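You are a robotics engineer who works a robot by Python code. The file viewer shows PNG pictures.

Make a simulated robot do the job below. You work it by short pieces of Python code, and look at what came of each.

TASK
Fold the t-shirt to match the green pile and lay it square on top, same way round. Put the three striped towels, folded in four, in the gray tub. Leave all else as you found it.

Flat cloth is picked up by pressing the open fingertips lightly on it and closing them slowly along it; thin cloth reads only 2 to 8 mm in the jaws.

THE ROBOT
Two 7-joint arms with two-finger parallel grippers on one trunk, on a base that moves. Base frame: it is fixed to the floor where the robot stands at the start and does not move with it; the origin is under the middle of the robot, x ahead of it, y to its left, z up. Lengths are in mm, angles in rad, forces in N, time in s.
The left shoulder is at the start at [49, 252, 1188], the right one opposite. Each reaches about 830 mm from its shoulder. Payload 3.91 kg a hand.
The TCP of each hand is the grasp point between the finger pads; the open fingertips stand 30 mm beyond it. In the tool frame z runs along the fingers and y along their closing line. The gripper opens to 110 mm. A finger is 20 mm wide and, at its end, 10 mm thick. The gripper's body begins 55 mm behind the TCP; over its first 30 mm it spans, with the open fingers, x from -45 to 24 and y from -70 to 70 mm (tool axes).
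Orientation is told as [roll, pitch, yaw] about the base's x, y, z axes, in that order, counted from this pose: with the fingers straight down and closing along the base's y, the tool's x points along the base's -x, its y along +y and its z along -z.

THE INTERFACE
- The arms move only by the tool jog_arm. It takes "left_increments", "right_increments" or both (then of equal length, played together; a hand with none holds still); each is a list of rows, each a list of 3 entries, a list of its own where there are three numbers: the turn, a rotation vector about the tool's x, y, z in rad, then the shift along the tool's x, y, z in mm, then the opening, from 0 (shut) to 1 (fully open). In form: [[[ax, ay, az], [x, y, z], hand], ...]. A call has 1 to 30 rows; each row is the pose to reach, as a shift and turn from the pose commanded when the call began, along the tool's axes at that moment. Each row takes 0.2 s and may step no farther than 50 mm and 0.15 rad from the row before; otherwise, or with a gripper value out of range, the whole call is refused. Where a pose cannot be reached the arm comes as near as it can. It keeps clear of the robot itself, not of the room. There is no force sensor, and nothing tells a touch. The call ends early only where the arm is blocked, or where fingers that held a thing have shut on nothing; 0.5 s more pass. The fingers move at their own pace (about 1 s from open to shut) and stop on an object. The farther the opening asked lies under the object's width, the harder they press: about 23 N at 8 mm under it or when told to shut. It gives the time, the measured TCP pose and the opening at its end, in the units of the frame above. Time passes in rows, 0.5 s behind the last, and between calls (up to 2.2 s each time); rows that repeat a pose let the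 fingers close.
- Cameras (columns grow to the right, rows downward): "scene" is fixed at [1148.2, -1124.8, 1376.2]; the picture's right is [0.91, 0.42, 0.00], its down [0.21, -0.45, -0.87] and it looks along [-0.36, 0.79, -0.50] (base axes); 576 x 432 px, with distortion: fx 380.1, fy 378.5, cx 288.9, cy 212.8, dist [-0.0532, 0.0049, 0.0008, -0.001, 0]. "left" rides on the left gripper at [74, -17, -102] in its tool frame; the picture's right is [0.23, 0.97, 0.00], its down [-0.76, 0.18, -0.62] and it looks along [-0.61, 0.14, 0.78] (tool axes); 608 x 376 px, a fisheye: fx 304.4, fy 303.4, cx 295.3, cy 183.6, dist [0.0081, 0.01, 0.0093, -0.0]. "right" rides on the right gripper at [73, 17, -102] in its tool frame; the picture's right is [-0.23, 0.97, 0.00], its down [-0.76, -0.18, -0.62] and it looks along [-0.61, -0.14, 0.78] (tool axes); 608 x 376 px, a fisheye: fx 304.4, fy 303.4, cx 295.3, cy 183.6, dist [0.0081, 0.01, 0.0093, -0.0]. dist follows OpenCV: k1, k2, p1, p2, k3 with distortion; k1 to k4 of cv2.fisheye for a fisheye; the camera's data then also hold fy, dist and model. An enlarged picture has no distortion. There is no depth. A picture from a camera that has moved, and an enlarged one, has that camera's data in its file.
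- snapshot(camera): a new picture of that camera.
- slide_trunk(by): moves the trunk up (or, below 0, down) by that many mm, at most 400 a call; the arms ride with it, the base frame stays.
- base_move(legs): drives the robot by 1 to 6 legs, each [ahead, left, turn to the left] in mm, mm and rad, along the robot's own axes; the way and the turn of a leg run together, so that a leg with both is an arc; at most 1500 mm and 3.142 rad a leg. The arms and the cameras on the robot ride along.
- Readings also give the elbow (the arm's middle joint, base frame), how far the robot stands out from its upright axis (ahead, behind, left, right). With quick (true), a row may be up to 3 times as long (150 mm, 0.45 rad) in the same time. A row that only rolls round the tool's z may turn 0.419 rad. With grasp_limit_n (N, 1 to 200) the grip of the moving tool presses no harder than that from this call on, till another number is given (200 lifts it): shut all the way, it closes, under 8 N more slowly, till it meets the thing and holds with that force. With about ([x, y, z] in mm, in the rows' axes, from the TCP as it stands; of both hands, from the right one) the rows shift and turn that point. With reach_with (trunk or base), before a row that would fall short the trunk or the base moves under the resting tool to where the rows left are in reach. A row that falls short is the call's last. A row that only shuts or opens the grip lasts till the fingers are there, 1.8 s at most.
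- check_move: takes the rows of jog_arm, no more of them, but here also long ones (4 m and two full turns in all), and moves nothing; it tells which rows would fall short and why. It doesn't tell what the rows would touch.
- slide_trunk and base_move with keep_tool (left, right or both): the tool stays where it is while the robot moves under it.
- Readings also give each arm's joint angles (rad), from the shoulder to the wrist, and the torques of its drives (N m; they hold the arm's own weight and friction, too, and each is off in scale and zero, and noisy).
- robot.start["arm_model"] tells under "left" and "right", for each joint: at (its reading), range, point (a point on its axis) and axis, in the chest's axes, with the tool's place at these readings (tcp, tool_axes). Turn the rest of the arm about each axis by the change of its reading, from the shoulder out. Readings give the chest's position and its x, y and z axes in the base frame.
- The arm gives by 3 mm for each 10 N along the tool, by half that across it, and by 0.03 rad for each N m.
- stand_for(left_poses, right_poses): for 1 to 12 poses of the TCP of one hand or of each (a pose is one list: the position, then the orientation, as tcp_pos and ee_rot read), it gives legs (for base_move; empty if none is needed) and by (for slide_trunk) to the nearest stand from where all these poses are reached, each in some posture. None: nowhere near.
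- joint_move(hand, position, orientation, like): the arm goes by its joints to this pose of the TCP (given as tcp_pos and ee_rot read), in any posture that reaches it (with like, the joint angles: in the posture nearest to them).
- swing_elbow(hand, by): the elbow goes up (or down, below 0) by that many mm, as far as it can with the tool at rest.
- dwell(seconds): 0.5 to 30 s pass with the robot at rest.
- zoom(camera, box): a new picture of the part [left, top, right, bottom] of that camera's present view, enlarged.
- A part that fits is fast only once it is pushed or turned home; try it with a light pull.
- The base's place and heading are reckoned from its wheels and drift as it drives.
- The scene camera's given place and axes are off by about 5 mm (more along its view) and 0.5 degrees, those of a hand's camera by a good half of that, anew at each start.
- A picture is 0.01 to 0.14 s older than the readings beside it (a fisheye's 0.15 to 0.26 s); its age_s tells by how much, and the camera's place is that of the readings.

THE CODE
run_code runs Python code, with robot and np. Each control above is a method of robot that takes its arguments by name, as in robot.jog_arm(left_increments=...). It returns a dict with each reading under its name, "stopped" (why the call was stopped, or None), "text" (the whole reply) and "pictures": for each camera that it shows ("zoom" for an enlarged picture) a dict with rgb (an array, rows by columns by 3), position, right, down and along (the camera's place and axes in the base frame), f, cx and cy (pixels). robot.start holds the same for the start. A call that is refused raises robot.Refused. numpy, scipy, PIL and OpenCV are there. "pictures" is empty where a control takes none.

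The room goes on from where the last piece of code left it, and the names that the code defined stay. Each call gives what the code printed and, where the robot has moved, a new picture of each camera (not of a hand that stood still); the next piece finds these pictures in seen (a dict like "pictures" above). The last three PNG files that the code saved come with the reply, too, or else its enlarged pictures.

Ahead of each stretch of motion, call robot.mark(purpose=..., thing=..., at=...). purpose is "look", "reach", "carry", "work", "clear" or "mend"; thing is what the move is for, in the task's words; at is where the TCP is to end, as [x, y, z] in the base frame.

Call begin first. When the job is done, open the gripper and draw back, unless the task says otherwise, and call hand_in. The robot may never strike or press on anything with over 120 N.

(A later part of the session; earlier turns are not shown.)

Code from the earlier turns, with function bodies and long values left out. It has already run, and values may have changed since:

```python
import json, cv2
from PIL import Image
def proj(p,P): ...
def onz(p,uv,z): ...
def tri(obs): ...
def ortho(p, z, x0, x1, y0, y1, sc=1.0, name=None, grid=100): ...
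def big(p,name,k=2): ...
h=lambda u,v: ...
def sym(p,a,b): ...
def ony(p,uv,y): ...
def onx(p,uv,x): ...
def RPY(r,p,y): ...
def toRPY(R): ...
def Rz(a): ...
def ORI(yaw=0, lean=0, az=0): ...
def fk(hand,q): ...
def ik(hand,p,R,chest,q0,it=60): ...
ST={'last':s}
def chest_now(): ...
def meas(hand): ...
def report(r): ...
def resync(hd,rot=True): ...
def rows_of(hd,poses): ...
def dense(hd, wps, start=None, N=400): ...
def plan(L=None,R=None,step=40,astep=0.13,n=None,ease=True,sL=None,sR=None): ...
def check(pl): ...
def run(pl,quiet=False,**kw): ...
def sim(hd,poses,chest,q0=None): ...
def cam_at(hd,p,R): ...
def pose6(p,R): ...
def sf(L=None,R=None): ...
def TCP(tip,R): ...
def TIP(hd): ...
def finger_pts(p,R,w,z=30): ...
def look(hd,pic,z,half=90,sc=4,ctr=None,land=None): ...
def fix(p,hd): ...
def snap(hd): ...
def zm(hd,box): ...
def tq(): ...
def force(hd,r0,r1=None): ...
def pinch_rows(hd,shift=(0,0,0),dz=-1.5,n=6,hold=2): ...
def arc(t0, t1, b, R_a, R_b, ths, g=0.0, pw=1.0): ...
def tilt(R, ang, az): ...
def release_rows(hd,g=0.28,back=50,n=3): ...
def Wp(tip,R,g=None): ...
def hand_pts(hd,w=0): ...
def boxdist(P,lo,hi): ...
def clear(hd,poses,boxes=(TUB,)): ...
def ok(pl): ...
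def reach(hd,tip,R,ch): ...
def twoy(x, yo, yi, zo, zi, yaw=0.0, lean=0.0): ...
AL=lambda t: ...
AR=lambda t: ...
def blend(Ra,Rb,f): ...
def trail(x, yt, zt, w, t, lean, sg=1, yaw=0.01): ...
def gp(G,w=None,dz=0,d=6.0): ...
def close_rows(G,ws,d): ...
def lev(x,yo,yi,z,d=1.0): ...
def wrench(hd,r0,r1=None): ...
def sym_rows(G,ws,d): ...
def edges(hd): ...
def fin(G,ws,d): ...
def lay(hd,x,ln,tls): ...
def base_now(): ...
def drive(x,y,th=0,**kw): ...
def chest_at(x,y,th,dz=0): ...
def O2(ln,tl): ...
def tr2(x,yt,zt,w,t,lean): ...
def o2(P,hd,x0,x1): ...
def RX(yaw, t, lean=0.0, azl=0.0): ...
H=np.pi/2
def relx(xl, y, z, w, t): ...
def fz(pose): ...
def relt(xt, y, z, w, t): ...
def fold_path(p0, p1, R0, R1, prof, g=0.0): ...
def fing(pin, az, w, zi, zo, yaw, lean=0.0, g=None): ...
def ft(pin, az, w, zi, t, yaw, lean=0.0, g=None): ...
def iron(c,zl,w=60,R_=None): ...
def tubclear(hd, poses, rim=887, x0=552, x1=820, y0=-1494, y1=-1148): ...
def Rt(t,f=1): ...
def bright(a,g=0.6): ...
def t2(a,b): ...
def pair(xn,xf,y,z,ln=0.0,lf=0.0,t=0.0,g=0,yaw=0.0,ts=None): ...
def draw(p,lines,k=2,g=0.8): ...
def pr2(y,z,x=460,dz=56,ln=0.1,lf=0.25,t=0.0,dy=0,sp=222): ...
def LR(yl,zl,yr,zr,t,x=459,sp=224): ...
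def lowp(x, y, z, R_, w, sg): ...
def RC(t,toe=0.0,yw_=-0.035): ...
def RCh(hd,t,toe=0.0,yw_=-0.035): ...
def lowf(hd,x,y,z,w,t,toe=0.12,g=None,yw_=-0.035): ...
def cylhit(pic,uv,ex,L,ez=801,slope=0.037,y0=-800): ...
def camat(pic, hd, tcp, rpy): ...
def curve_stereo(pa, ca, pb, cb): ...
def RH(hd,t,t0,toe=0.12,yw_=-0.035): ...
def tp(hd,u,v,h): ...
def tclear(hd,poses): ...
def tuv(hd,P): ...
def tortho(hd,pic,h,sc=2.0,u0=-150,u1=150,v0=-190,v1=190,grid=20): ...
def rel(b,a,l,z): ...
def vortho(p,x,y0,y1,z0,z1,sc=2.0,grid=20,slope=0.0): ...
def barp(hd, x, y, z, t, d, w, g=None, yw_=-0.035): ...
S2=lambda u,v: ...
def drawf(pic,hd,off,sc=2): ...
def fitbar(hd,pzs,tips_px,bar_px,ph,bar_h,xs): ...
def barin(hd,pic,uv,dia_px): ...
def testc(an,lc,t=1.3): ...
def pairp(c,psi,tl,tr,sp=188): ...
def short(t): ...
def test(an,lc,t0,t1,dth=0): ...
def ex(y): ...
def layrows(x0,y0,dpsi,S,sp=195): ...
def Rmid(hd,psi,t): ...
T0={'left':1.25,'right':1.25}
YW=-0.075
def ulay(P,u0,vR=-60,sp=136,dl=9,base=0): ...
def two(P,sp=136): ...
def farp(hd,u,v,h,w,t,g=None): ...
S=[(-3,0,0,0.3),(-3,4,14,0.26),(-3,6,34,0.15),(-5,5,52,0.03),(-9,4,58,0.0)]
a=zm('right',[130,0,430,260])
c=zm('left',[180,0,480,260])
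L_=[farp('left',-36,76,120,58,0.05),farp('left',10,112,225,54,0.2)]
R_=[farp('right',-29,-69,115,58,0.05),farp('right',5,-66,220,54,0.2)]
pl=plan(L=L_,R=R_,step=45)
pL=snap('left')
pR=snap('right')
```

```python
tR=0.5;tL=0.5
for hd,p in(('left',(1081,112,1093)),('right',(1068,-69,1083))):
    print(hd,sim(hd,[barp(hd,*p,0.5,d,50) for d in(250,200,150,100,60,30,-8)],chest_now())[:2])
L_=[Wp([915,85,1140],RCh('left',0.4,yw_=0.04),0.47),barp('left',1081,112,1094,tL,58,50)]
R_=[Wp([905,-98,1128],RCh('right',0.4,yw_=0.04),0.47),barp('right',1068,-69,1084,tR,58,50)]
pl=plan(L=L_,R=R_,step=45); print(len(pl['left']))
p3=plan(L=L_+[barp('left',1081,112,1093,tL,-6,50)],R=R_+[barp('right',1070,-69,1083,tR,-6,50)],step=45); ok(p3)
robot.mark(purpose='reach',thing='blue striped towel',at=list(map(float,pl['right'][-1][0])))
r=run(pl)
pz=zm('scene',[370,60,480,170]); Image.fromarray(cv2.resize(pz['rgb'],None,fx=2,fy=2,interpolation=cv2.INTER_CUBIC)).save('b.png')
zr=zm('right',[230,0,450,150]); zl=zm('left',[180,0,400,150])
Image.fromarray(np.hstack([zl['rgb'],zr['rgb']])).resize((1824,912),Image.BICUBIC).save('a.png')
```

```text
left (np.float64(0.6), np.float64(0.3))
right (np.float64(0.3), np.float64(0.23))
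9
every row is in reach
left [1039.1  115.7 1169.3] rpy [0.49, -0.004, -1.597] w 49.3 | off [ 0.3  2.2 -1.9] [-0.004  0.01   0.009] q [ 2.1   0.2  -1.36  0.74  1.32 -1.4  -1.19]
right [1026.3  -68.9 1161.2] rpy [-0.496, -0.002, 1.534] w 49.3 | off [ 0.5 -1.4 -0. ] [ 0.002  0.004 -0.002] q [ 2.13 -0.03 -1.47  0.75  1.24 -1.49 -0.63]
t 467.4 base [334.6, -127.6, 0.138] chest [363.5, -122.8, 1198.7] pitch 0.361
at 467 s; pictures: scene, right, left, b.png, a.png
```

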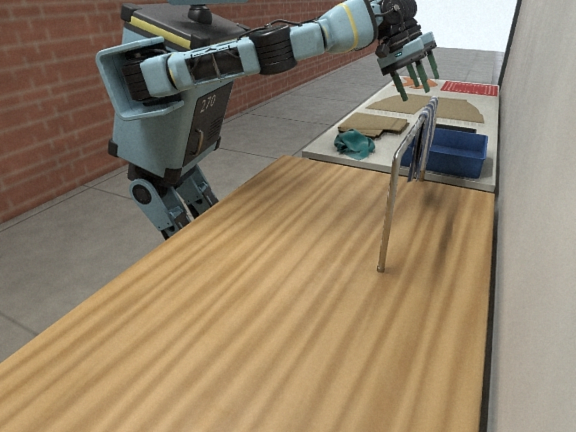

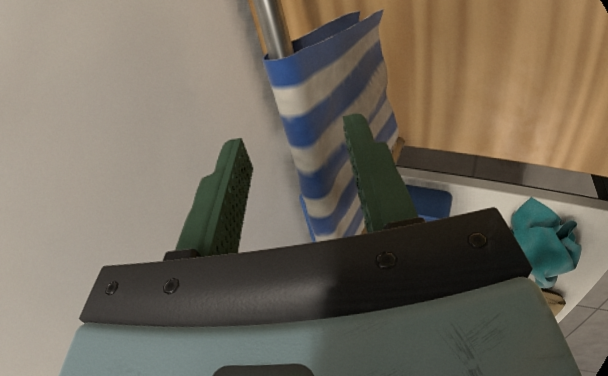

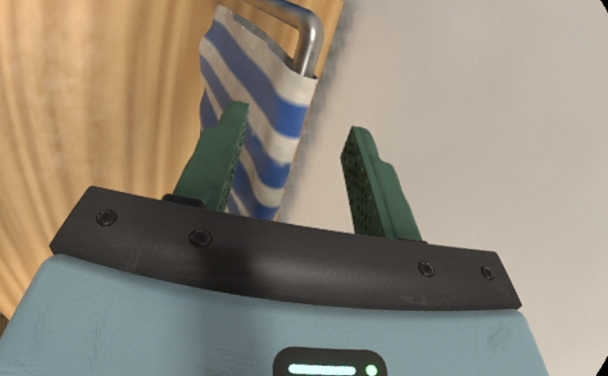

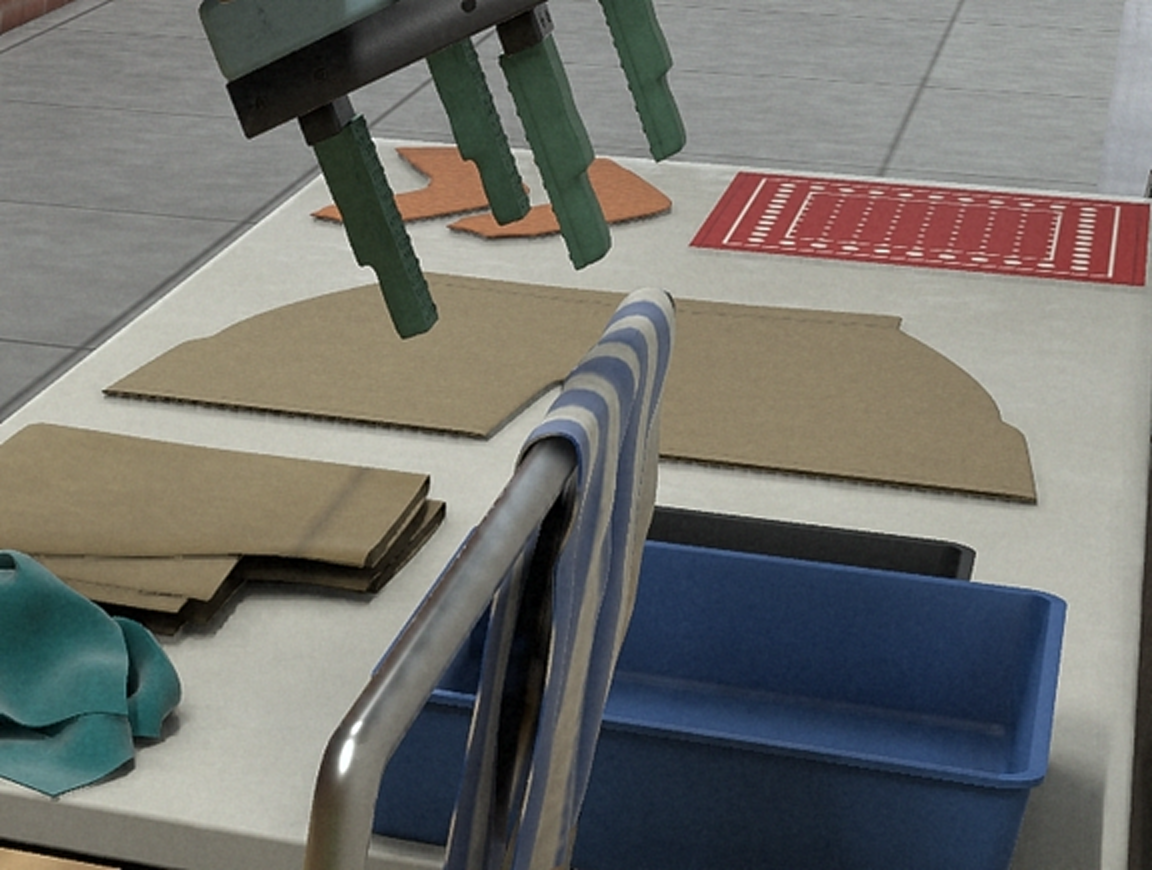

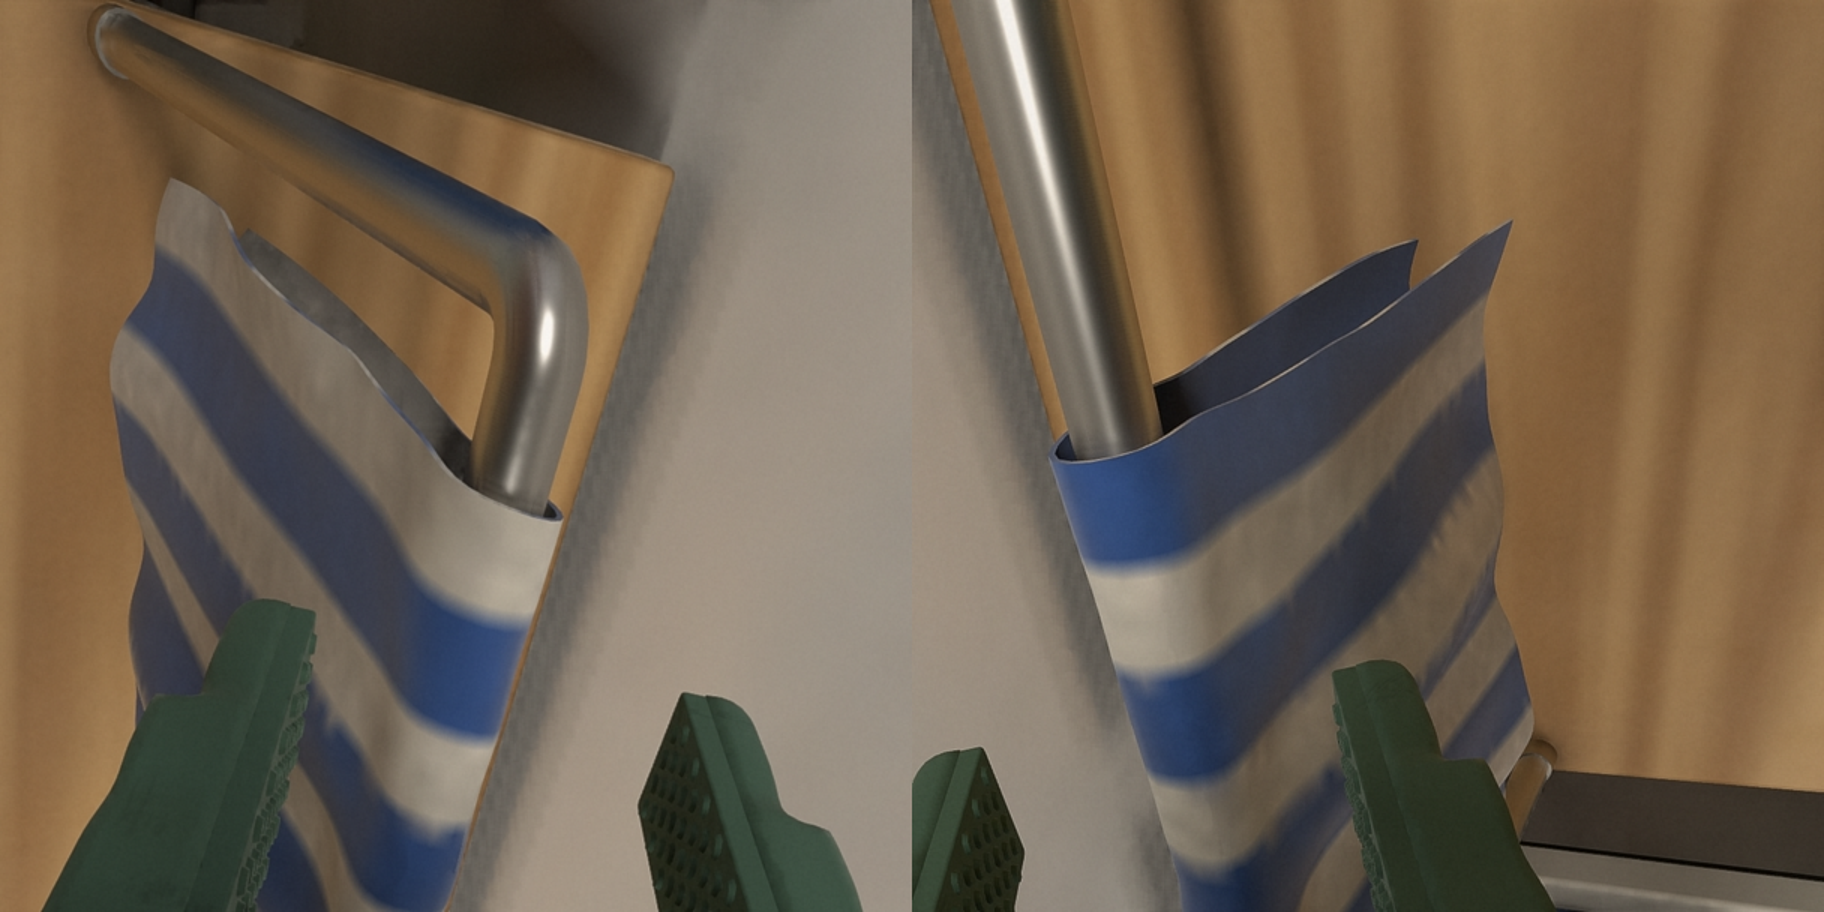

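```python
oR,BR,e=fitbar('right',pz,np.array([[419,328],[592,258]])/2,np.array([549,460])/2,zr,np.array([1115-912,440])/1.5,1056); print(oR,BR,e,BR+oR)
oL,BL,e=fitbar('left',pz,np.array([[513,215],[671,152]])/2,np.array([647,312])/2,zl,np.array([510,494])/1.5,1063); print(oL,BL,e,BL+oL)
print(onz(zr,np.array([1115-912,440])/1.5,1083),onz(zl,np.array([510,494])/1.5,1092))
print('R front',tri([(zr,np.array([1512-912,221])/1.5),(pR,np.array([89,103.]))]))
print('R back',tri([(zr,np.array([1417-912,240])/1.5),(pR,np.array([73,107.]))]))
print('L front',tri([(zl,np.array([172,178])/1.5),(pL,np.array([541,67.]))]))
for dx in(0,5,10): print('L back',onx(zl,np.array([247,229])/1.5,BL[0]+dx),'R back',onx(zr,np.array([1417-912,240])/1.5,BR[0]+dx))
```

```text
[-10.    9.   12.8] [1066.4 -103.5 1088.3] [ 1.5 -0.9 -0.  -0.  -1.7  0.8 -1.2  0.7  0.4] [1056.4  -94.5 1101.1]
[-17.1  -0.7  10.9] [1081.3  128.  1094.2] [ 1.2  0.  -1.3  0.  -0.6 -0.3 -0.2 -0.   1.1] [1064.2  127.3 1105.1]
[[1069.24588507 -102.37585996 1083.        ]] [[1082.85178889  127.16234274 1092.        ]]
R front (array([1050.8,  -93.2,  886.6]), [array([0.7, 1.8]), array([-0.4, -0.4])])
R back (array([1076. ,  -94.9,  894.7]), [array([0.8, 1.9]), array([-0.4, -0.4])])
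L front (array([1076.4,  137.3,  896.9]), [array([0.6, 5. ]), array([ 0.5, -1.2])])
L back [[1081.3         137.84958114  947.60451856]] R back [[1066.4         -99.80717358  924.2314944 ]]
L back [[1086.3         135.3997741   933.02965108]] R back [[1071.4         -97.75945987  909.36896902]]
L back [[1091.3         132.94996705  918.4547836 ]] R back [[1076.4         -95.71174615  894.50644365]]
at 467 s; pictures: none, as the robot has not moved
```

```python
BRp=(1068,-79,1085); BLp=(1081.5,103,1093.5); tR=0.47; tL=0.47
r0=ST['last']
pl=plan(L=[barp('left',*BLp,tL,28,44),barp('left',*BLp,tL,-4,40)],R=[barp('right',*BRp,tR,28,44),barp('right',*BRp,tR,-4,40)],step=22); ok(pl); print(len(pl['left']))
robot.mark(purpose='reach',thing='blue striped towel',at=list(map(float,pl['right'][-1][0])))
r=run(pl); print(force('left',r0),force('right',r0))
zr=zm('right',[190,20,420,250]); zl=zm('left',[190,20,420,250])
Image.fromarray(np.hstack([zl['rgb'],zr['rgb']])).save('a.png')
```

```text
every row is in reach
4
left [1068.8  106.2 1115.3] rpy [0.466, -0.007, -1.604] w 41.2 | off [-0.9  2.8 -1.4] [-0.007  0.004  0.002] q [ 2.06 -0.08 -1.36  0.17  1.36 -1.27 -1.48]
right [1056.3  -80.8 1108.7] rpy [-0.472, -0.002, 1.534] w 41.2 | off [ 0.1 -2.2  0.5] [ 0.002 -0.002 -0.002] q [ 2.05 -0.09 -1.47  0.55  1.22 -1.39 -0.76]
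t 468.7 base [334.6, -127.7, 0.138] chest [363.2, -122.9, 1199.2] pitch 0.36
[-1.1  0.1  1.1] [ 0.3 -0.7 -0.5]
at 469 s; pictures: scene, right, left, a.png
```

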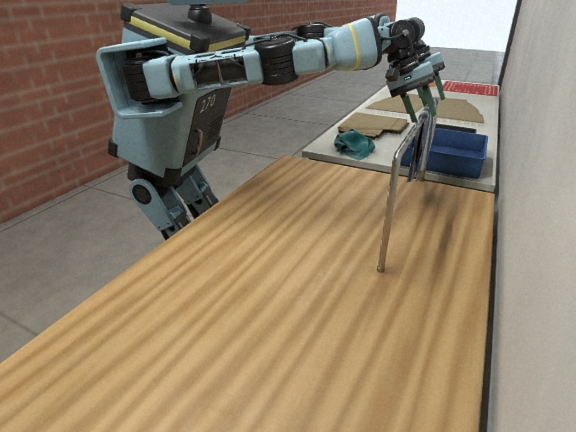

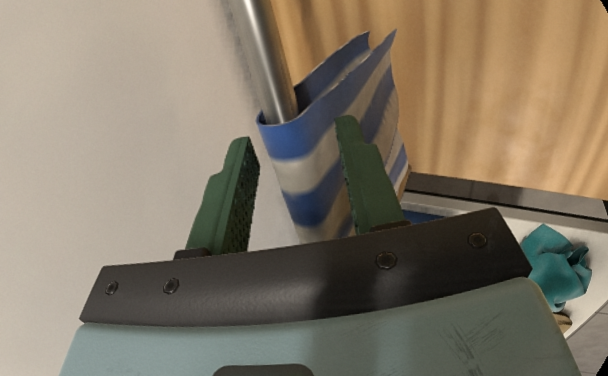

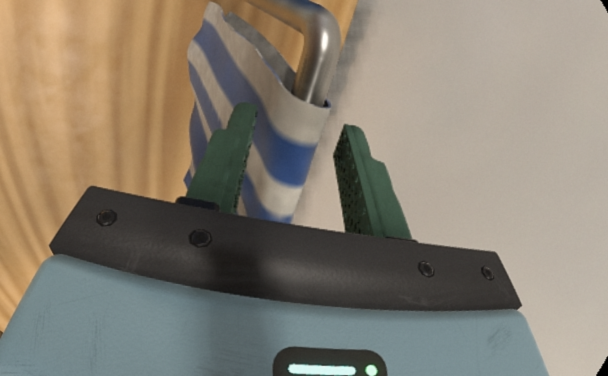

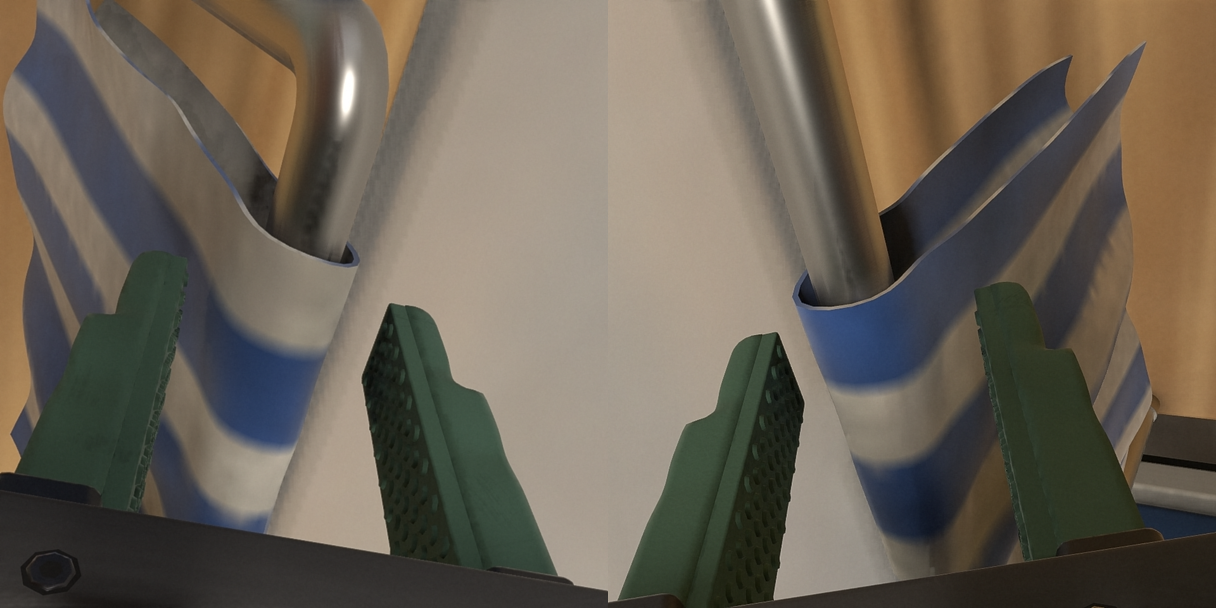

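```python
r0=ST['last']
pl={'left':[barp('left',*BLp,tL,-4,40,g) for g in(0.2,0,0)],'right':[barp('right',*BRp,tR,-4,40,g) for g in(0.2,0,0)]}
robot.mark(purpose='reach',thing='blue striped towel',at=list(map(float,pl['right'][-1][0])))
r=run(pl,grasp_limit_n=10); print(force('left',r0),force('right',r0))
assert 15<r['left_gripper_width']<22 and 15<r['right_gripper_width']<22
ds=(0,4,8,12,17,24)
pl={'left':[barp('left',*BLp,tL,d,40,0) for d in ds],'right':[barp('right',*BRp,tR,d,40,0) for d in ds]}
robot.mark(purpose='carry',thing='blue striped towel',at=list(map(float,pl['right'][-1][0])))
r=run(pl)
zr=zm('right',[190,20,420,250]); zl=zm('left',[190,20,420,250])
Image.fromarray(np.hstack([zl['rgb'],zr['rgb']])).save('a.png')
```

```text
left [1068.7  105.8 1114.1] rpy [0.464, -0.007, -1.604] w 19.2 | off [-1.   2.4 -2.6] [-0.007  0.006  0.002] q [ 2.06 -0.08 -1.36  0.18  1.36 -1.27 -1.48]
right [1056.7  -80.1 1108.7] rpy [-0.473, 0.0, 1.534] w 19.2 | off [ 0.5 -1.5  0.5] [-0.    -0.003 -0.002] q [ 2.05 -0.09 -1.47  0.54  1.21 -1.39 -0.76]
t 470.4 base [334.5, -127.7, 0.138] chest [363.3, -122.7, 1199.0] pitch 0.36
[-1.3 -0.7 -1.9] [ 1.5  0.3 -0.4]
left [1057.2  106.6 1139.2] rpy [0.464, -0.001, -1.604] w 12.4 | off [ 0.1  2.7 -2.4] [-0.001  0.006  0.002] q [ 2.06  0.07 -1.34  0.49  1.31 -1.35 -1.31]
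right [1043.3  -79.4 1133. ] rpy [-0.47, -0.003, 1.535] w 2.8 | off [-0.3 -1.3 -0.1] [ 0.003 -0.    -0.001] q [ 2.08 -0.04 -1.45  0.65  1.22 -1.45 -0.7 ]
t 472.1 base [334.5, -127.6, 0.138] chest [363.4, -122.7, 1198.8] pitch 0.361
at 472 s; pictures: scene, right, left, a.png
```

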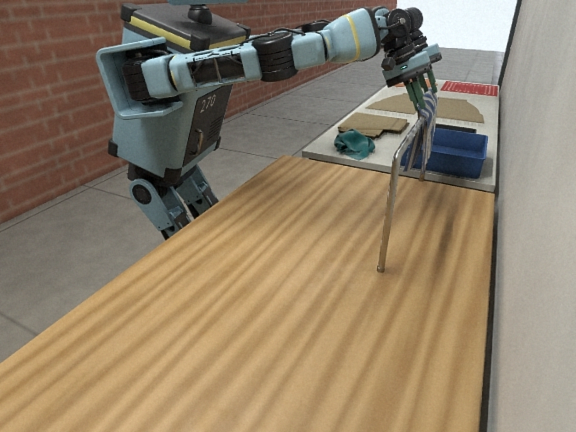

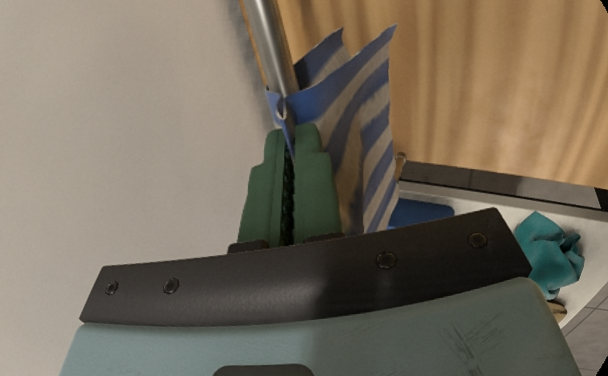

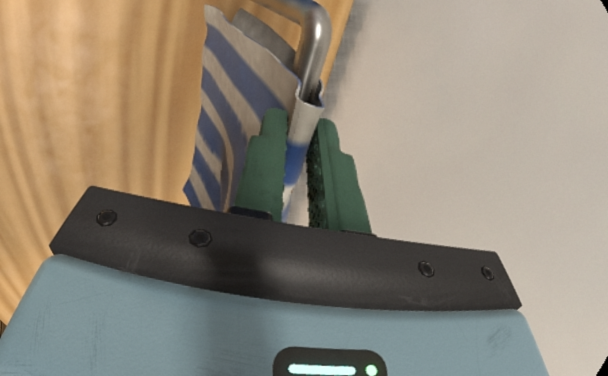

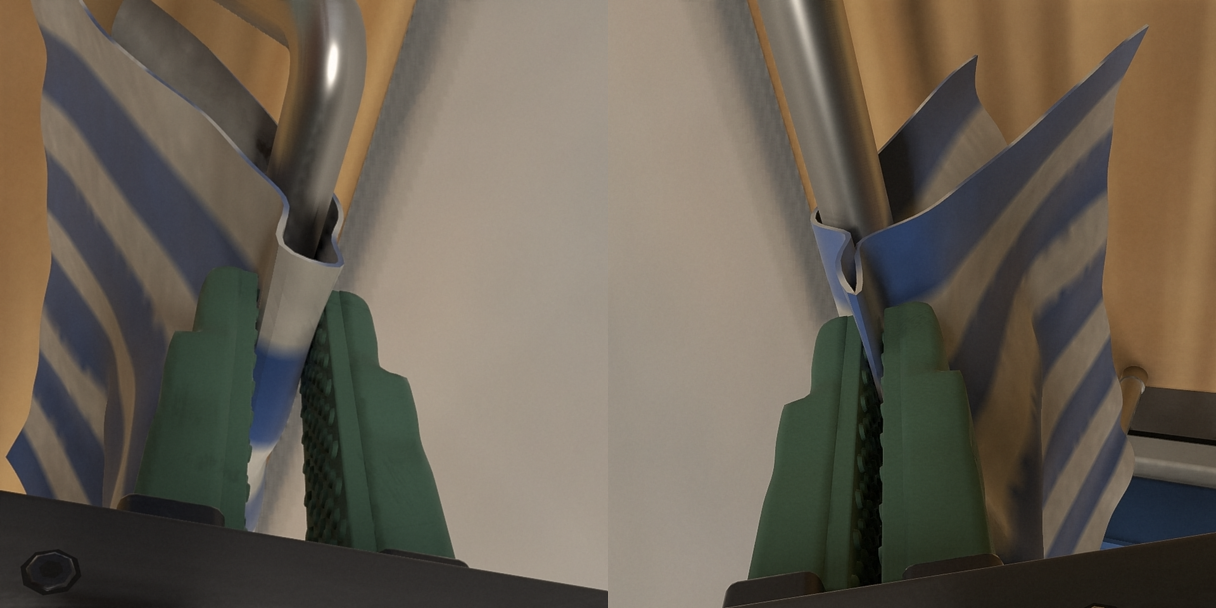

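```python
pl={'left':[barp('left',*BLp,tL,d,40,0) for d in(26,29)],'right':[barp('right',*BRp,tR,d,40,0) for d in(26,29)]}
robot.mark(purpose='carry',thing='blue striped towel',at=list(map(float,pl['right'][-1][0])))
r=run(pl,grasp_limit_n=200)
zr=zm('right',[190,20,420,250]); zl=zm('left',[190,20,420,250])
Image.fromarray(np.hstack([zl['rgb'],zr['rgb']])).save('a.png')
```

```text
left [1055.3  106.5 1144.1] rpy [0.464, -0.002, -1.602] w 10.5 | off [ 0.5  2.6 -2. ] [-0.002  0.006  0.004] q [ 2.07  0.08 -1.34  0.51  1.31 -1.36 -1.3 ]
right [1041.4  -78.9 1137.8] rpy [-0.47, -0.002, 1.535] w 2.5 | off [ 0.1 -0.8  0.2] [ 0.002 -0.    -0.001] q [ 2.09 -0.04 -1.45  0.66  1.22 -1.46 -0.7 ]
t 473.2 base [334.6, -127.6, 0.138] chest [363.5, -122.7, 1198.8] pitch 0.361
at 473 s; pictures: scene, right, left, a.png
```

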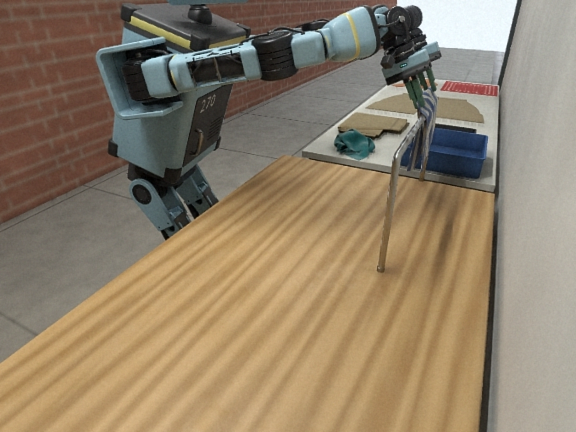

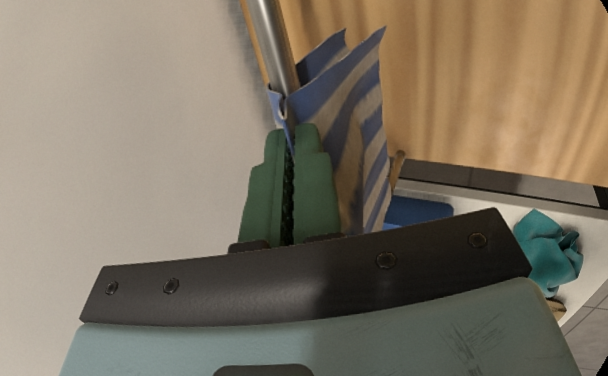

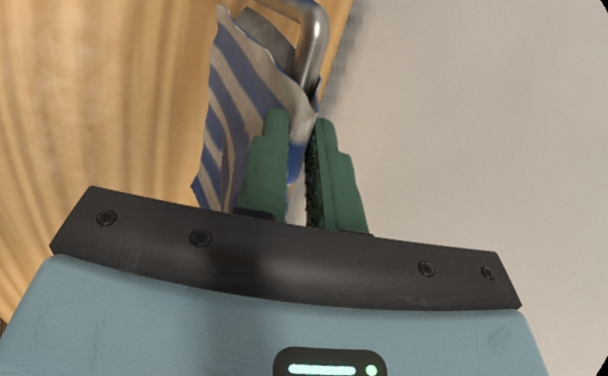

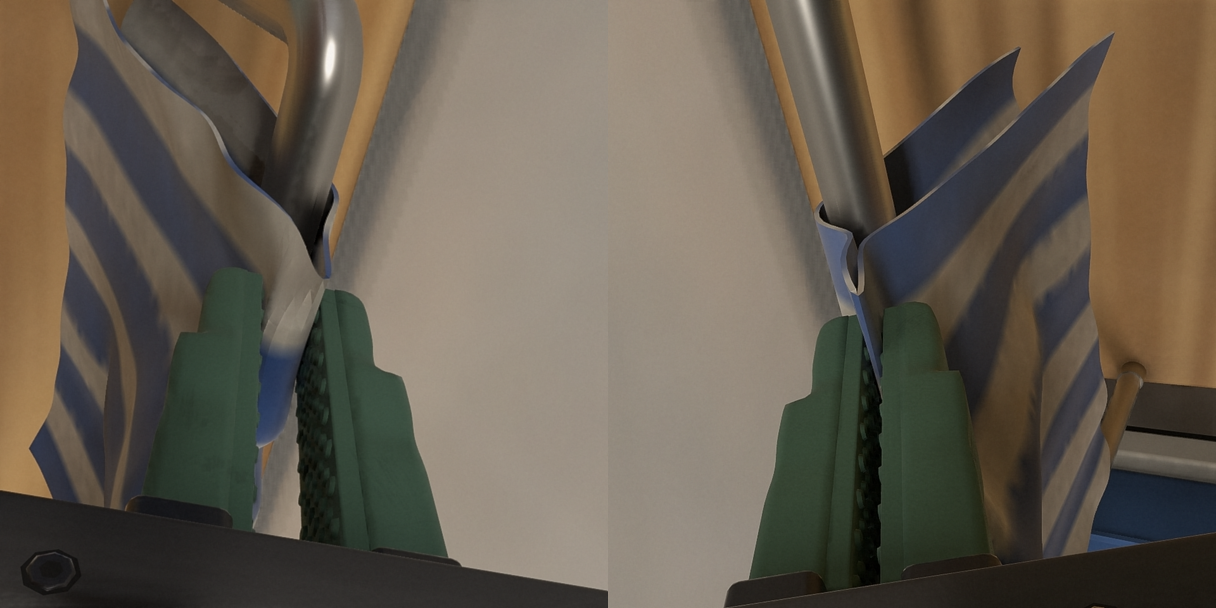

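```python
b=base_now(); print(b)
dL=np.array([13,182,8.0])
path=[(1040,1160,0.42),(1000,1230,0.33),(930,1255,0.2),(860,1215,0.05)]
R_=[Wp([x,-79-0.35*(1060-x),z],RCh('right',t),0) for x,z,t in path]
L_=[Wp(np.array([x,-79-0.35*(1060-x),z])+dL+[2,3,0],RCh('left',t),0) for x,z,t in path]
OL=np.array([8,-3,5.0]); thr=b[2]-0.024
P=[pairp(rel(b,490,-20,1140),thr-H*0.4,0.1,0.1,190),pairp(rel(b,492,-70,1085),thr-H*0.78,0.33,0.33,192),pairp(rel(b,494,-105,1050),thr-H,0.5,0.5,193)]
pl=plan(L=L_+[p[0] for p in P],R=R_+[p[1] for p in P],step=36,astep=0.125); ok(pl); print(len(pl['left']))
print([round(np.linalg.norm((a[0]+30*a[1][:,2]-OL)-(c[0]+30*c[1][:,2]))) for a,c in zip(pl['left'],pl['right'])])
```

```text
[ 3.33377045e+02 -1.26794825e+02  1.35108869e-01]
left hand would fall short: row 3, 4, 5 (row 3: the arm is stretched; short by 23.0 mm and 0.017 rad; the last pose is in reach with the trunk moved by 50.0 mm; with reach_with the robot looks for a place from which the rows are in reach)
Traceback (most recent call last):
  File "code237", line 8, in <module>
    pl=plan(L=L_+[p[0] for p in P],R=R_+[p[1] for p in P],step=36,astep=0.125); ok(pl); print(len(pl['left']))
                                                                                ~~^^^^
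  File "code42", line 3, in ok
    if 'every row is in reach' not in t: raise RuntimeError('not in reach')
                                         ^^^^^^^^^^^^^^^^^^^^^^^^^^^^^^^^^^
RuntimeError: not in reach
at 474 s; pictures: scene
```

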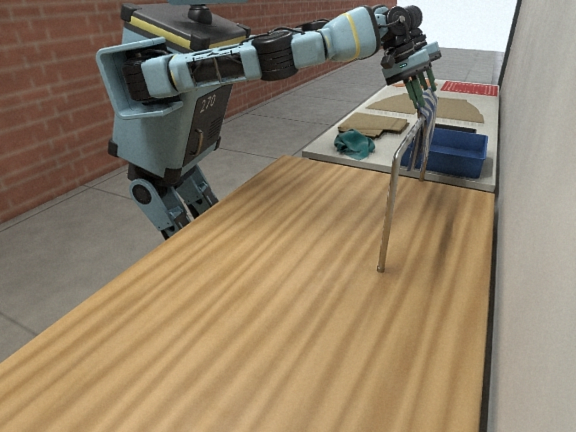

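```python
path=[(1030,1150,0.52),(985,1205,0.5),(920,1240,0.35),(860,1210,0.15)]
sh=lambda x:-79-0.4*max(0,1000-x)
R_=[Wp([x,sh(x),z],RCh('right',t),0) for x,z,t in path]
L_=[Wp(np.array([x,sh(x),z])+dL+[2,3,0],RCh('left',t),0) for x,z,t in path]
pl=plan(L=L_+[p[0] for p in P],R=R_+[p[1] for p in P],step=36,astep=0.125); ok(pl); print(len(pl['left']))
print([round(np.linalg.norm((a[0]+30*a[1][:,2]-OL)-(c[0]+30*c[1][:,2]))) for a,c in zip(pl['left'],pl['right'])])
```

```text
every row is in reach
21
[187, 188, 188, 188, 188, 187, 190, 189, 188, 190, 193, 191, 186, 185, 187, 190, 192, 191, 191, 192, 193]
at 474 s; pictures: scene
```

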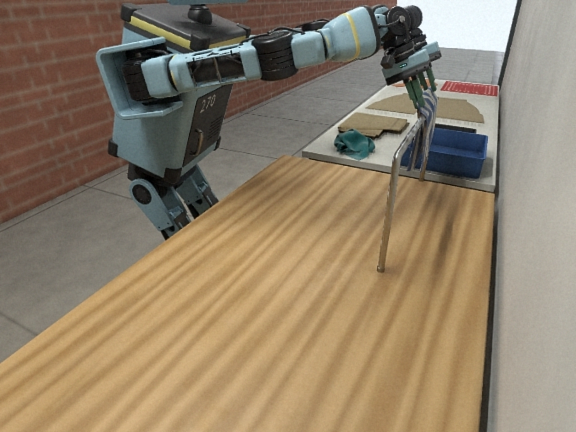

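```python
robot.mark(purpose='carry',thing='blue striped towel',at=list(map(float,pl['right'][-1][0])))
r=run(pl)
pz=zm('scene',[190,80,400,260]); Image.fromarray(cv2.resize(pz['rgb'],None,fx=2,fy=2,interpolation=cv2.INTER_CUBIC)).save('b.png')
print(TIP('left'),TIP('right'))
```

```text
left [ 939.3 -140.9 1081.2] rpy [0.508, -0.004, -3.025] w 8.4 | off [-0.   1.4 -0.1] [-0.008  0.003  0.005] q [ 1.9  -0.06 -1.24  0.83  1.66 -1.41 -2.3 ]
right [ 740.1 -160.4 1077.2] rpy [-0.499, 0.002, 0.108] w 2.5 | off [0.6 0.3 0.9] [ 0.001  0.002 -0.003] q [ 2.4   0.2  -1.91  1.83  1.95 -1.74  1.52]
t 478.6 base [334.6, -127.6, 0.138] chest [364.1, -122.7, 1198.0] pitch 0.363
[ 940.89344128 -155.4060454  1054.98863621] [ 741.59510549 -174.67846492 1050.85820623]
at 479 s; pictures: scene, right, left, b.png
```

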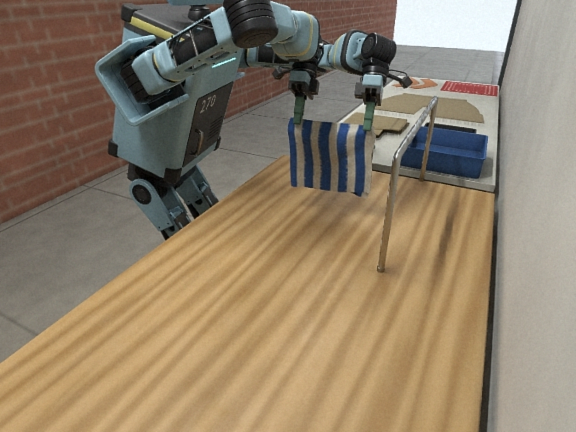

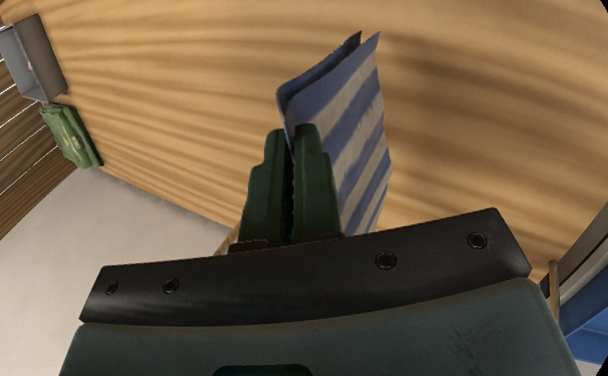

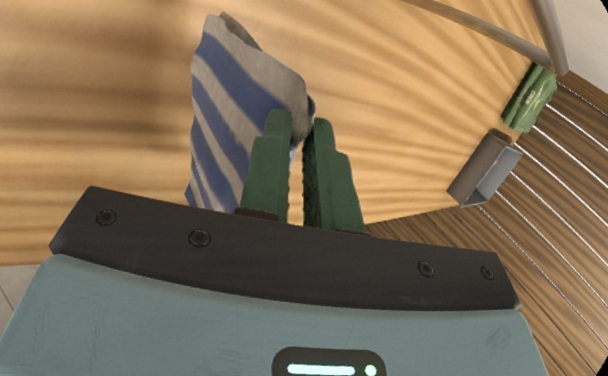

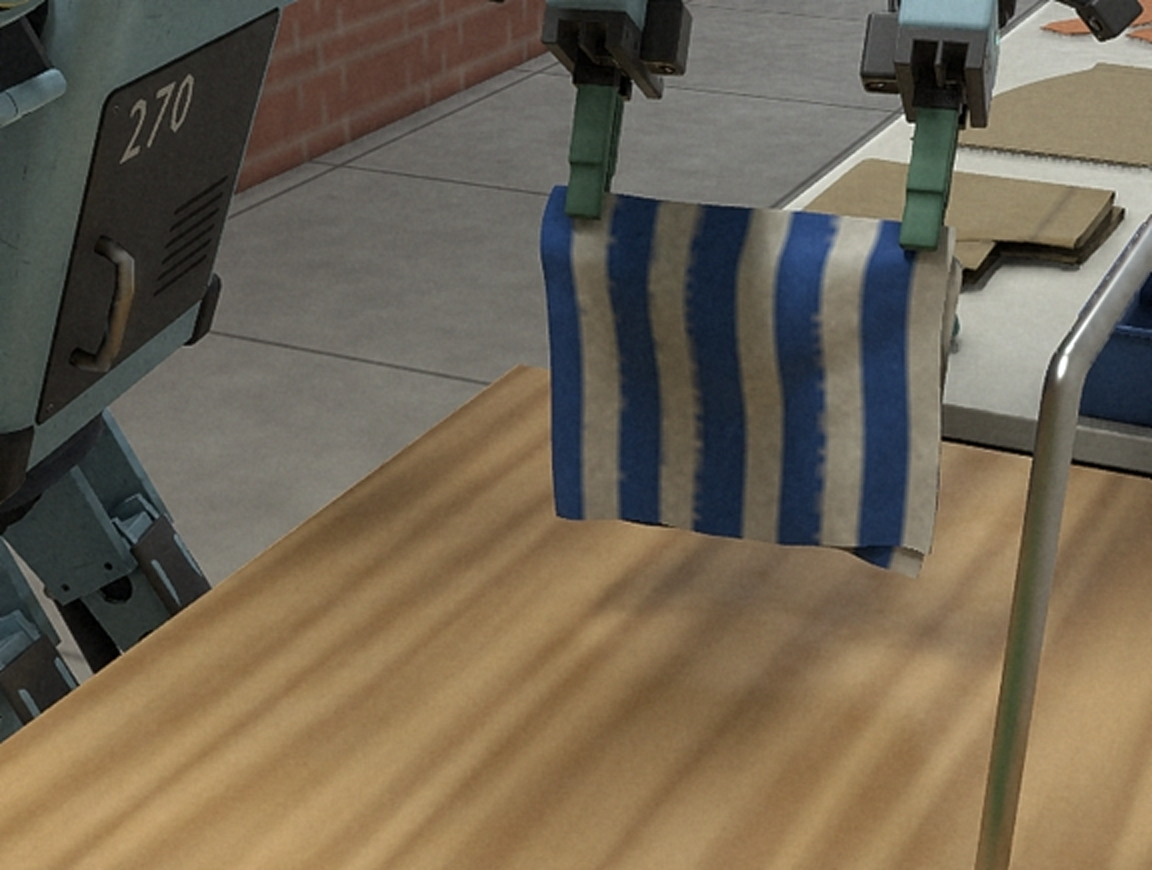

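```python
robot.mark(purpose='carry',thing='blue striped towel',at=[460,-845,1077])
r=drive(68,-750,-0.027)
pL=snap('left'); pR=snap('right')
zr=zm('right',[270,0,480,130]); Image.fromarray(bright(zr['rgb'],0.7)).resize((912,912),Image.BICUBIC).save('a.png')
print(TIP('left'),TIP('right'))
```

```text
left [ 655.6 -877.1 1081.6] rpy [0.506, -0.005, 3.062] w 8.1 | off [0. 0. 0.] [-0.006  0.005  0.008] q [ 1.9  -0.06 -1.24  0.83  1.66 -1.41 -2.3 ]
right [ 455.7 -856.9 1077.1] rpy [-0.497, 0.002, -0.089] w 2.5 | off [0. 0. 0.] [ 0.003  0.002 -0.001] q [ 2.4   0.2  -1.91  1.83  1.95 -1.74  1.52]
t 484.5 base [68.8, -740.0, -0.069] chest [94.6, -745.7, 1197.9] pitch 0.362
base [ 6.42620e+01 -7.43764e+02 -6.40000e-02]
[ 654.31311923 -891.58400685 1055.35962112] [ 454.37611671 -871.14241888 1050.72954612]
at 485 s; pictures: scene, right, left, a.png
```

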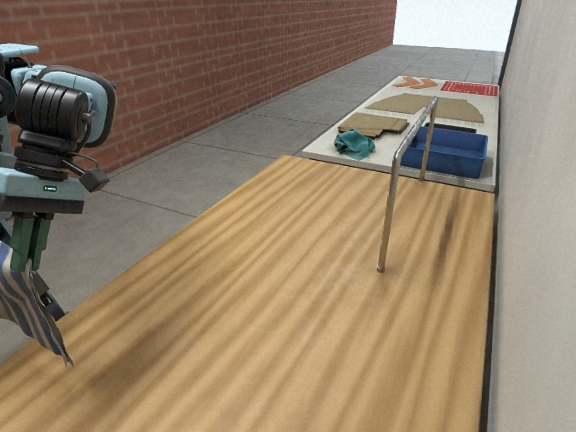

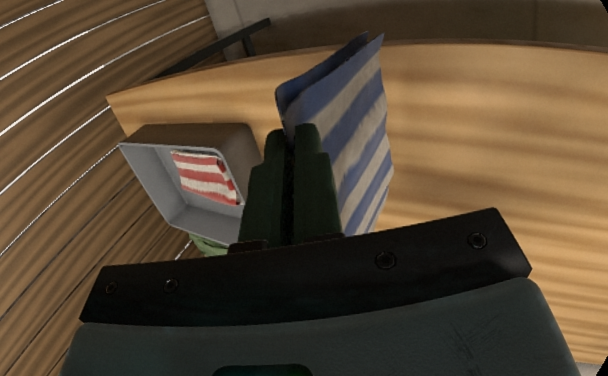

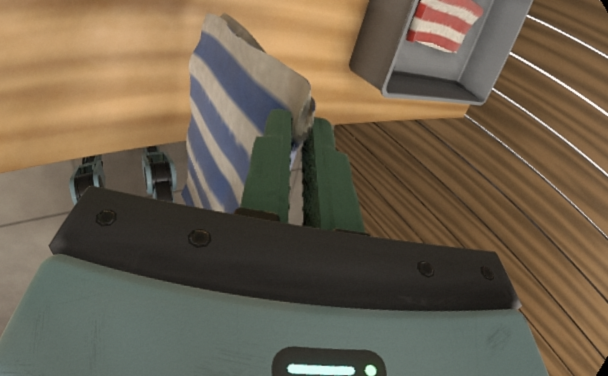

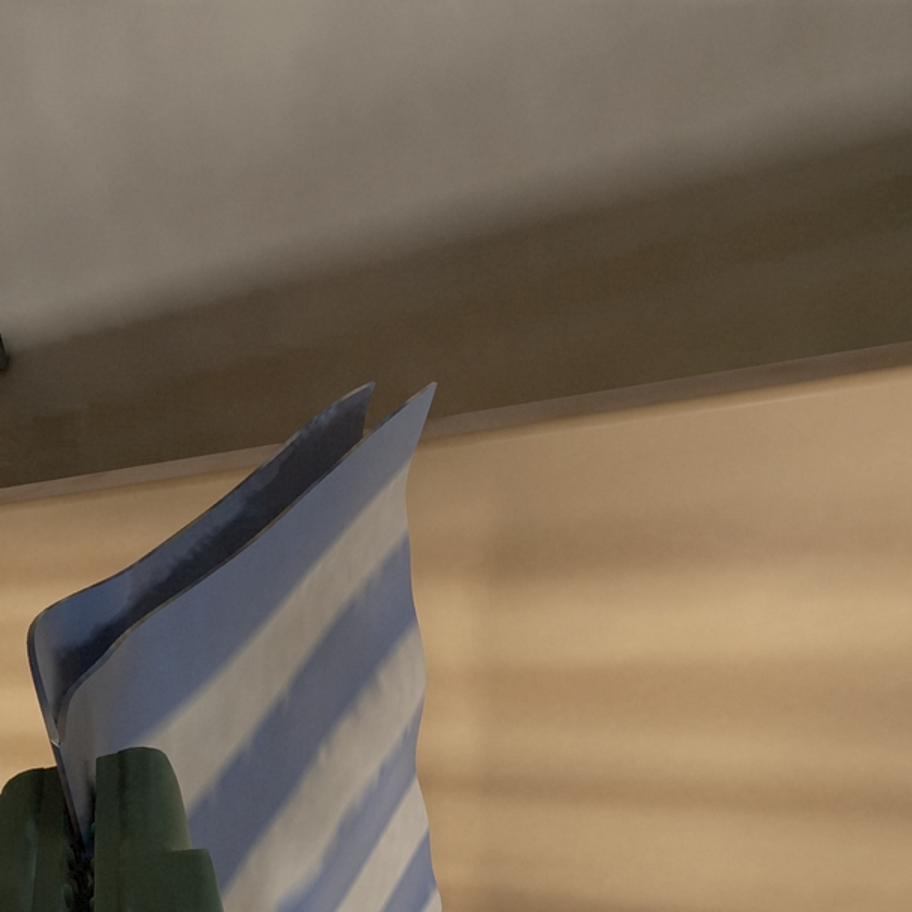

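```python
print('top',[onz(zr,np.array(u,float)/1.5,796).round(1)[0] for u in[(5,503),(450,437),(905,367)]],'bottom',[onz(zr,np.array(u,float)/1.5,770).round(1)[0] for u in[(5,487),(450,413),(905,343)]])
print('corners',[onz(zr,np.array(u,float)/1.5,856).round(1)[0] for u in[(373,383),(435,383)]])
print('far corner',onz(pL,np.array([211,14.]),850).round(1))
print('left edge',[onz(pL,np.array(u,float),797).round(1)[0] for u in[(10,171),(150,147),(400,120)]])
```

```text
top [array([  465.2, -1062.3,   796. ]), array([ 474.3, -884.2,  796. ]), array([ 479.6, -768.6,  796. ])] bottom [array([  464.6, -1079.3,   770. ]), array([ 473.2, -890.4,  770. ]), array([ 480.2, -768. ,  770. ])]
corners [array([ 442.3, -886.1,  856. ]), array([ 445.7, -870.2,  856. ])]
far corner [[ 672.9 -899.9  850. ]]
left edge [array([ 496.8, -621.6,  797. ]), array([ 485.1, -828.3,  797. ]), array([  463.5, -1330.1,   797. ])]
at 485 s; pictures: none, as the robot has not moved
```

```python
TH=-0.049
def ex(y): return 480+0.049*(y+760)
y0=-880
S=[(0,228,.5,.5),(3,205,.48,.48),(28,193,.47,.47),(56,175,.48,.45),(86,147,.5,.42),(116,112,.52,.38),(146,77,.55,.32),(173,44,.58,.27),(194,21,.6,.22),(204,13,.6,.2)]
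L_,R_=layrows(ex(y0+7)-12+96.5,y0,-0.018,S,sp=194)
pl=plan(L=L_,R=R_,step=22); ok(pl); print(len(pl['left']),fz(L_[-1]),fz(R_[-1]),ex(-668))
robot.mark(purpose='work',thing='blue striped towel',at=list(map(float,pl['right'][-1][0])))
r=run(pl)
pz=zm('scene',[0,230,230,420]); Image.fromarray(ortho(pz,802,420,740,-940,-620,3.0,None,20)).save('b.png')
```

```text
every row is in reach
17 [(678, -682, 810.4), (677, -690, 816.0)] [(476, -675, 811.0), (476, -665, 809.0)] 484.508
left [ 675.8 -669.5  839.1] rpy [0.607, -0.005, 3.08] w 8.1 | off [-2.7 -0.4 -1.7] [-0.007  0.005  0.005] q [ 1.42  0.4  -1.2   1.    1.66 -1.17 -2.74]
right [ 477.1 -663.1  840.7] rpy [-0.197, 0.0, -0.068] w 2.5 | off [0.9 0.9 0.3] [ 0.003 -0.    -0.001] q [ 1.85 -0.28 -2.02  1.23  1.63 -1.34  1.52]
t 489.1 base [68.9, -739.9, -0.069] chest [95.3, -745.3, 1198.8] pitch 0.361
at 489 s; pictures: scene, right, left, b.png
```

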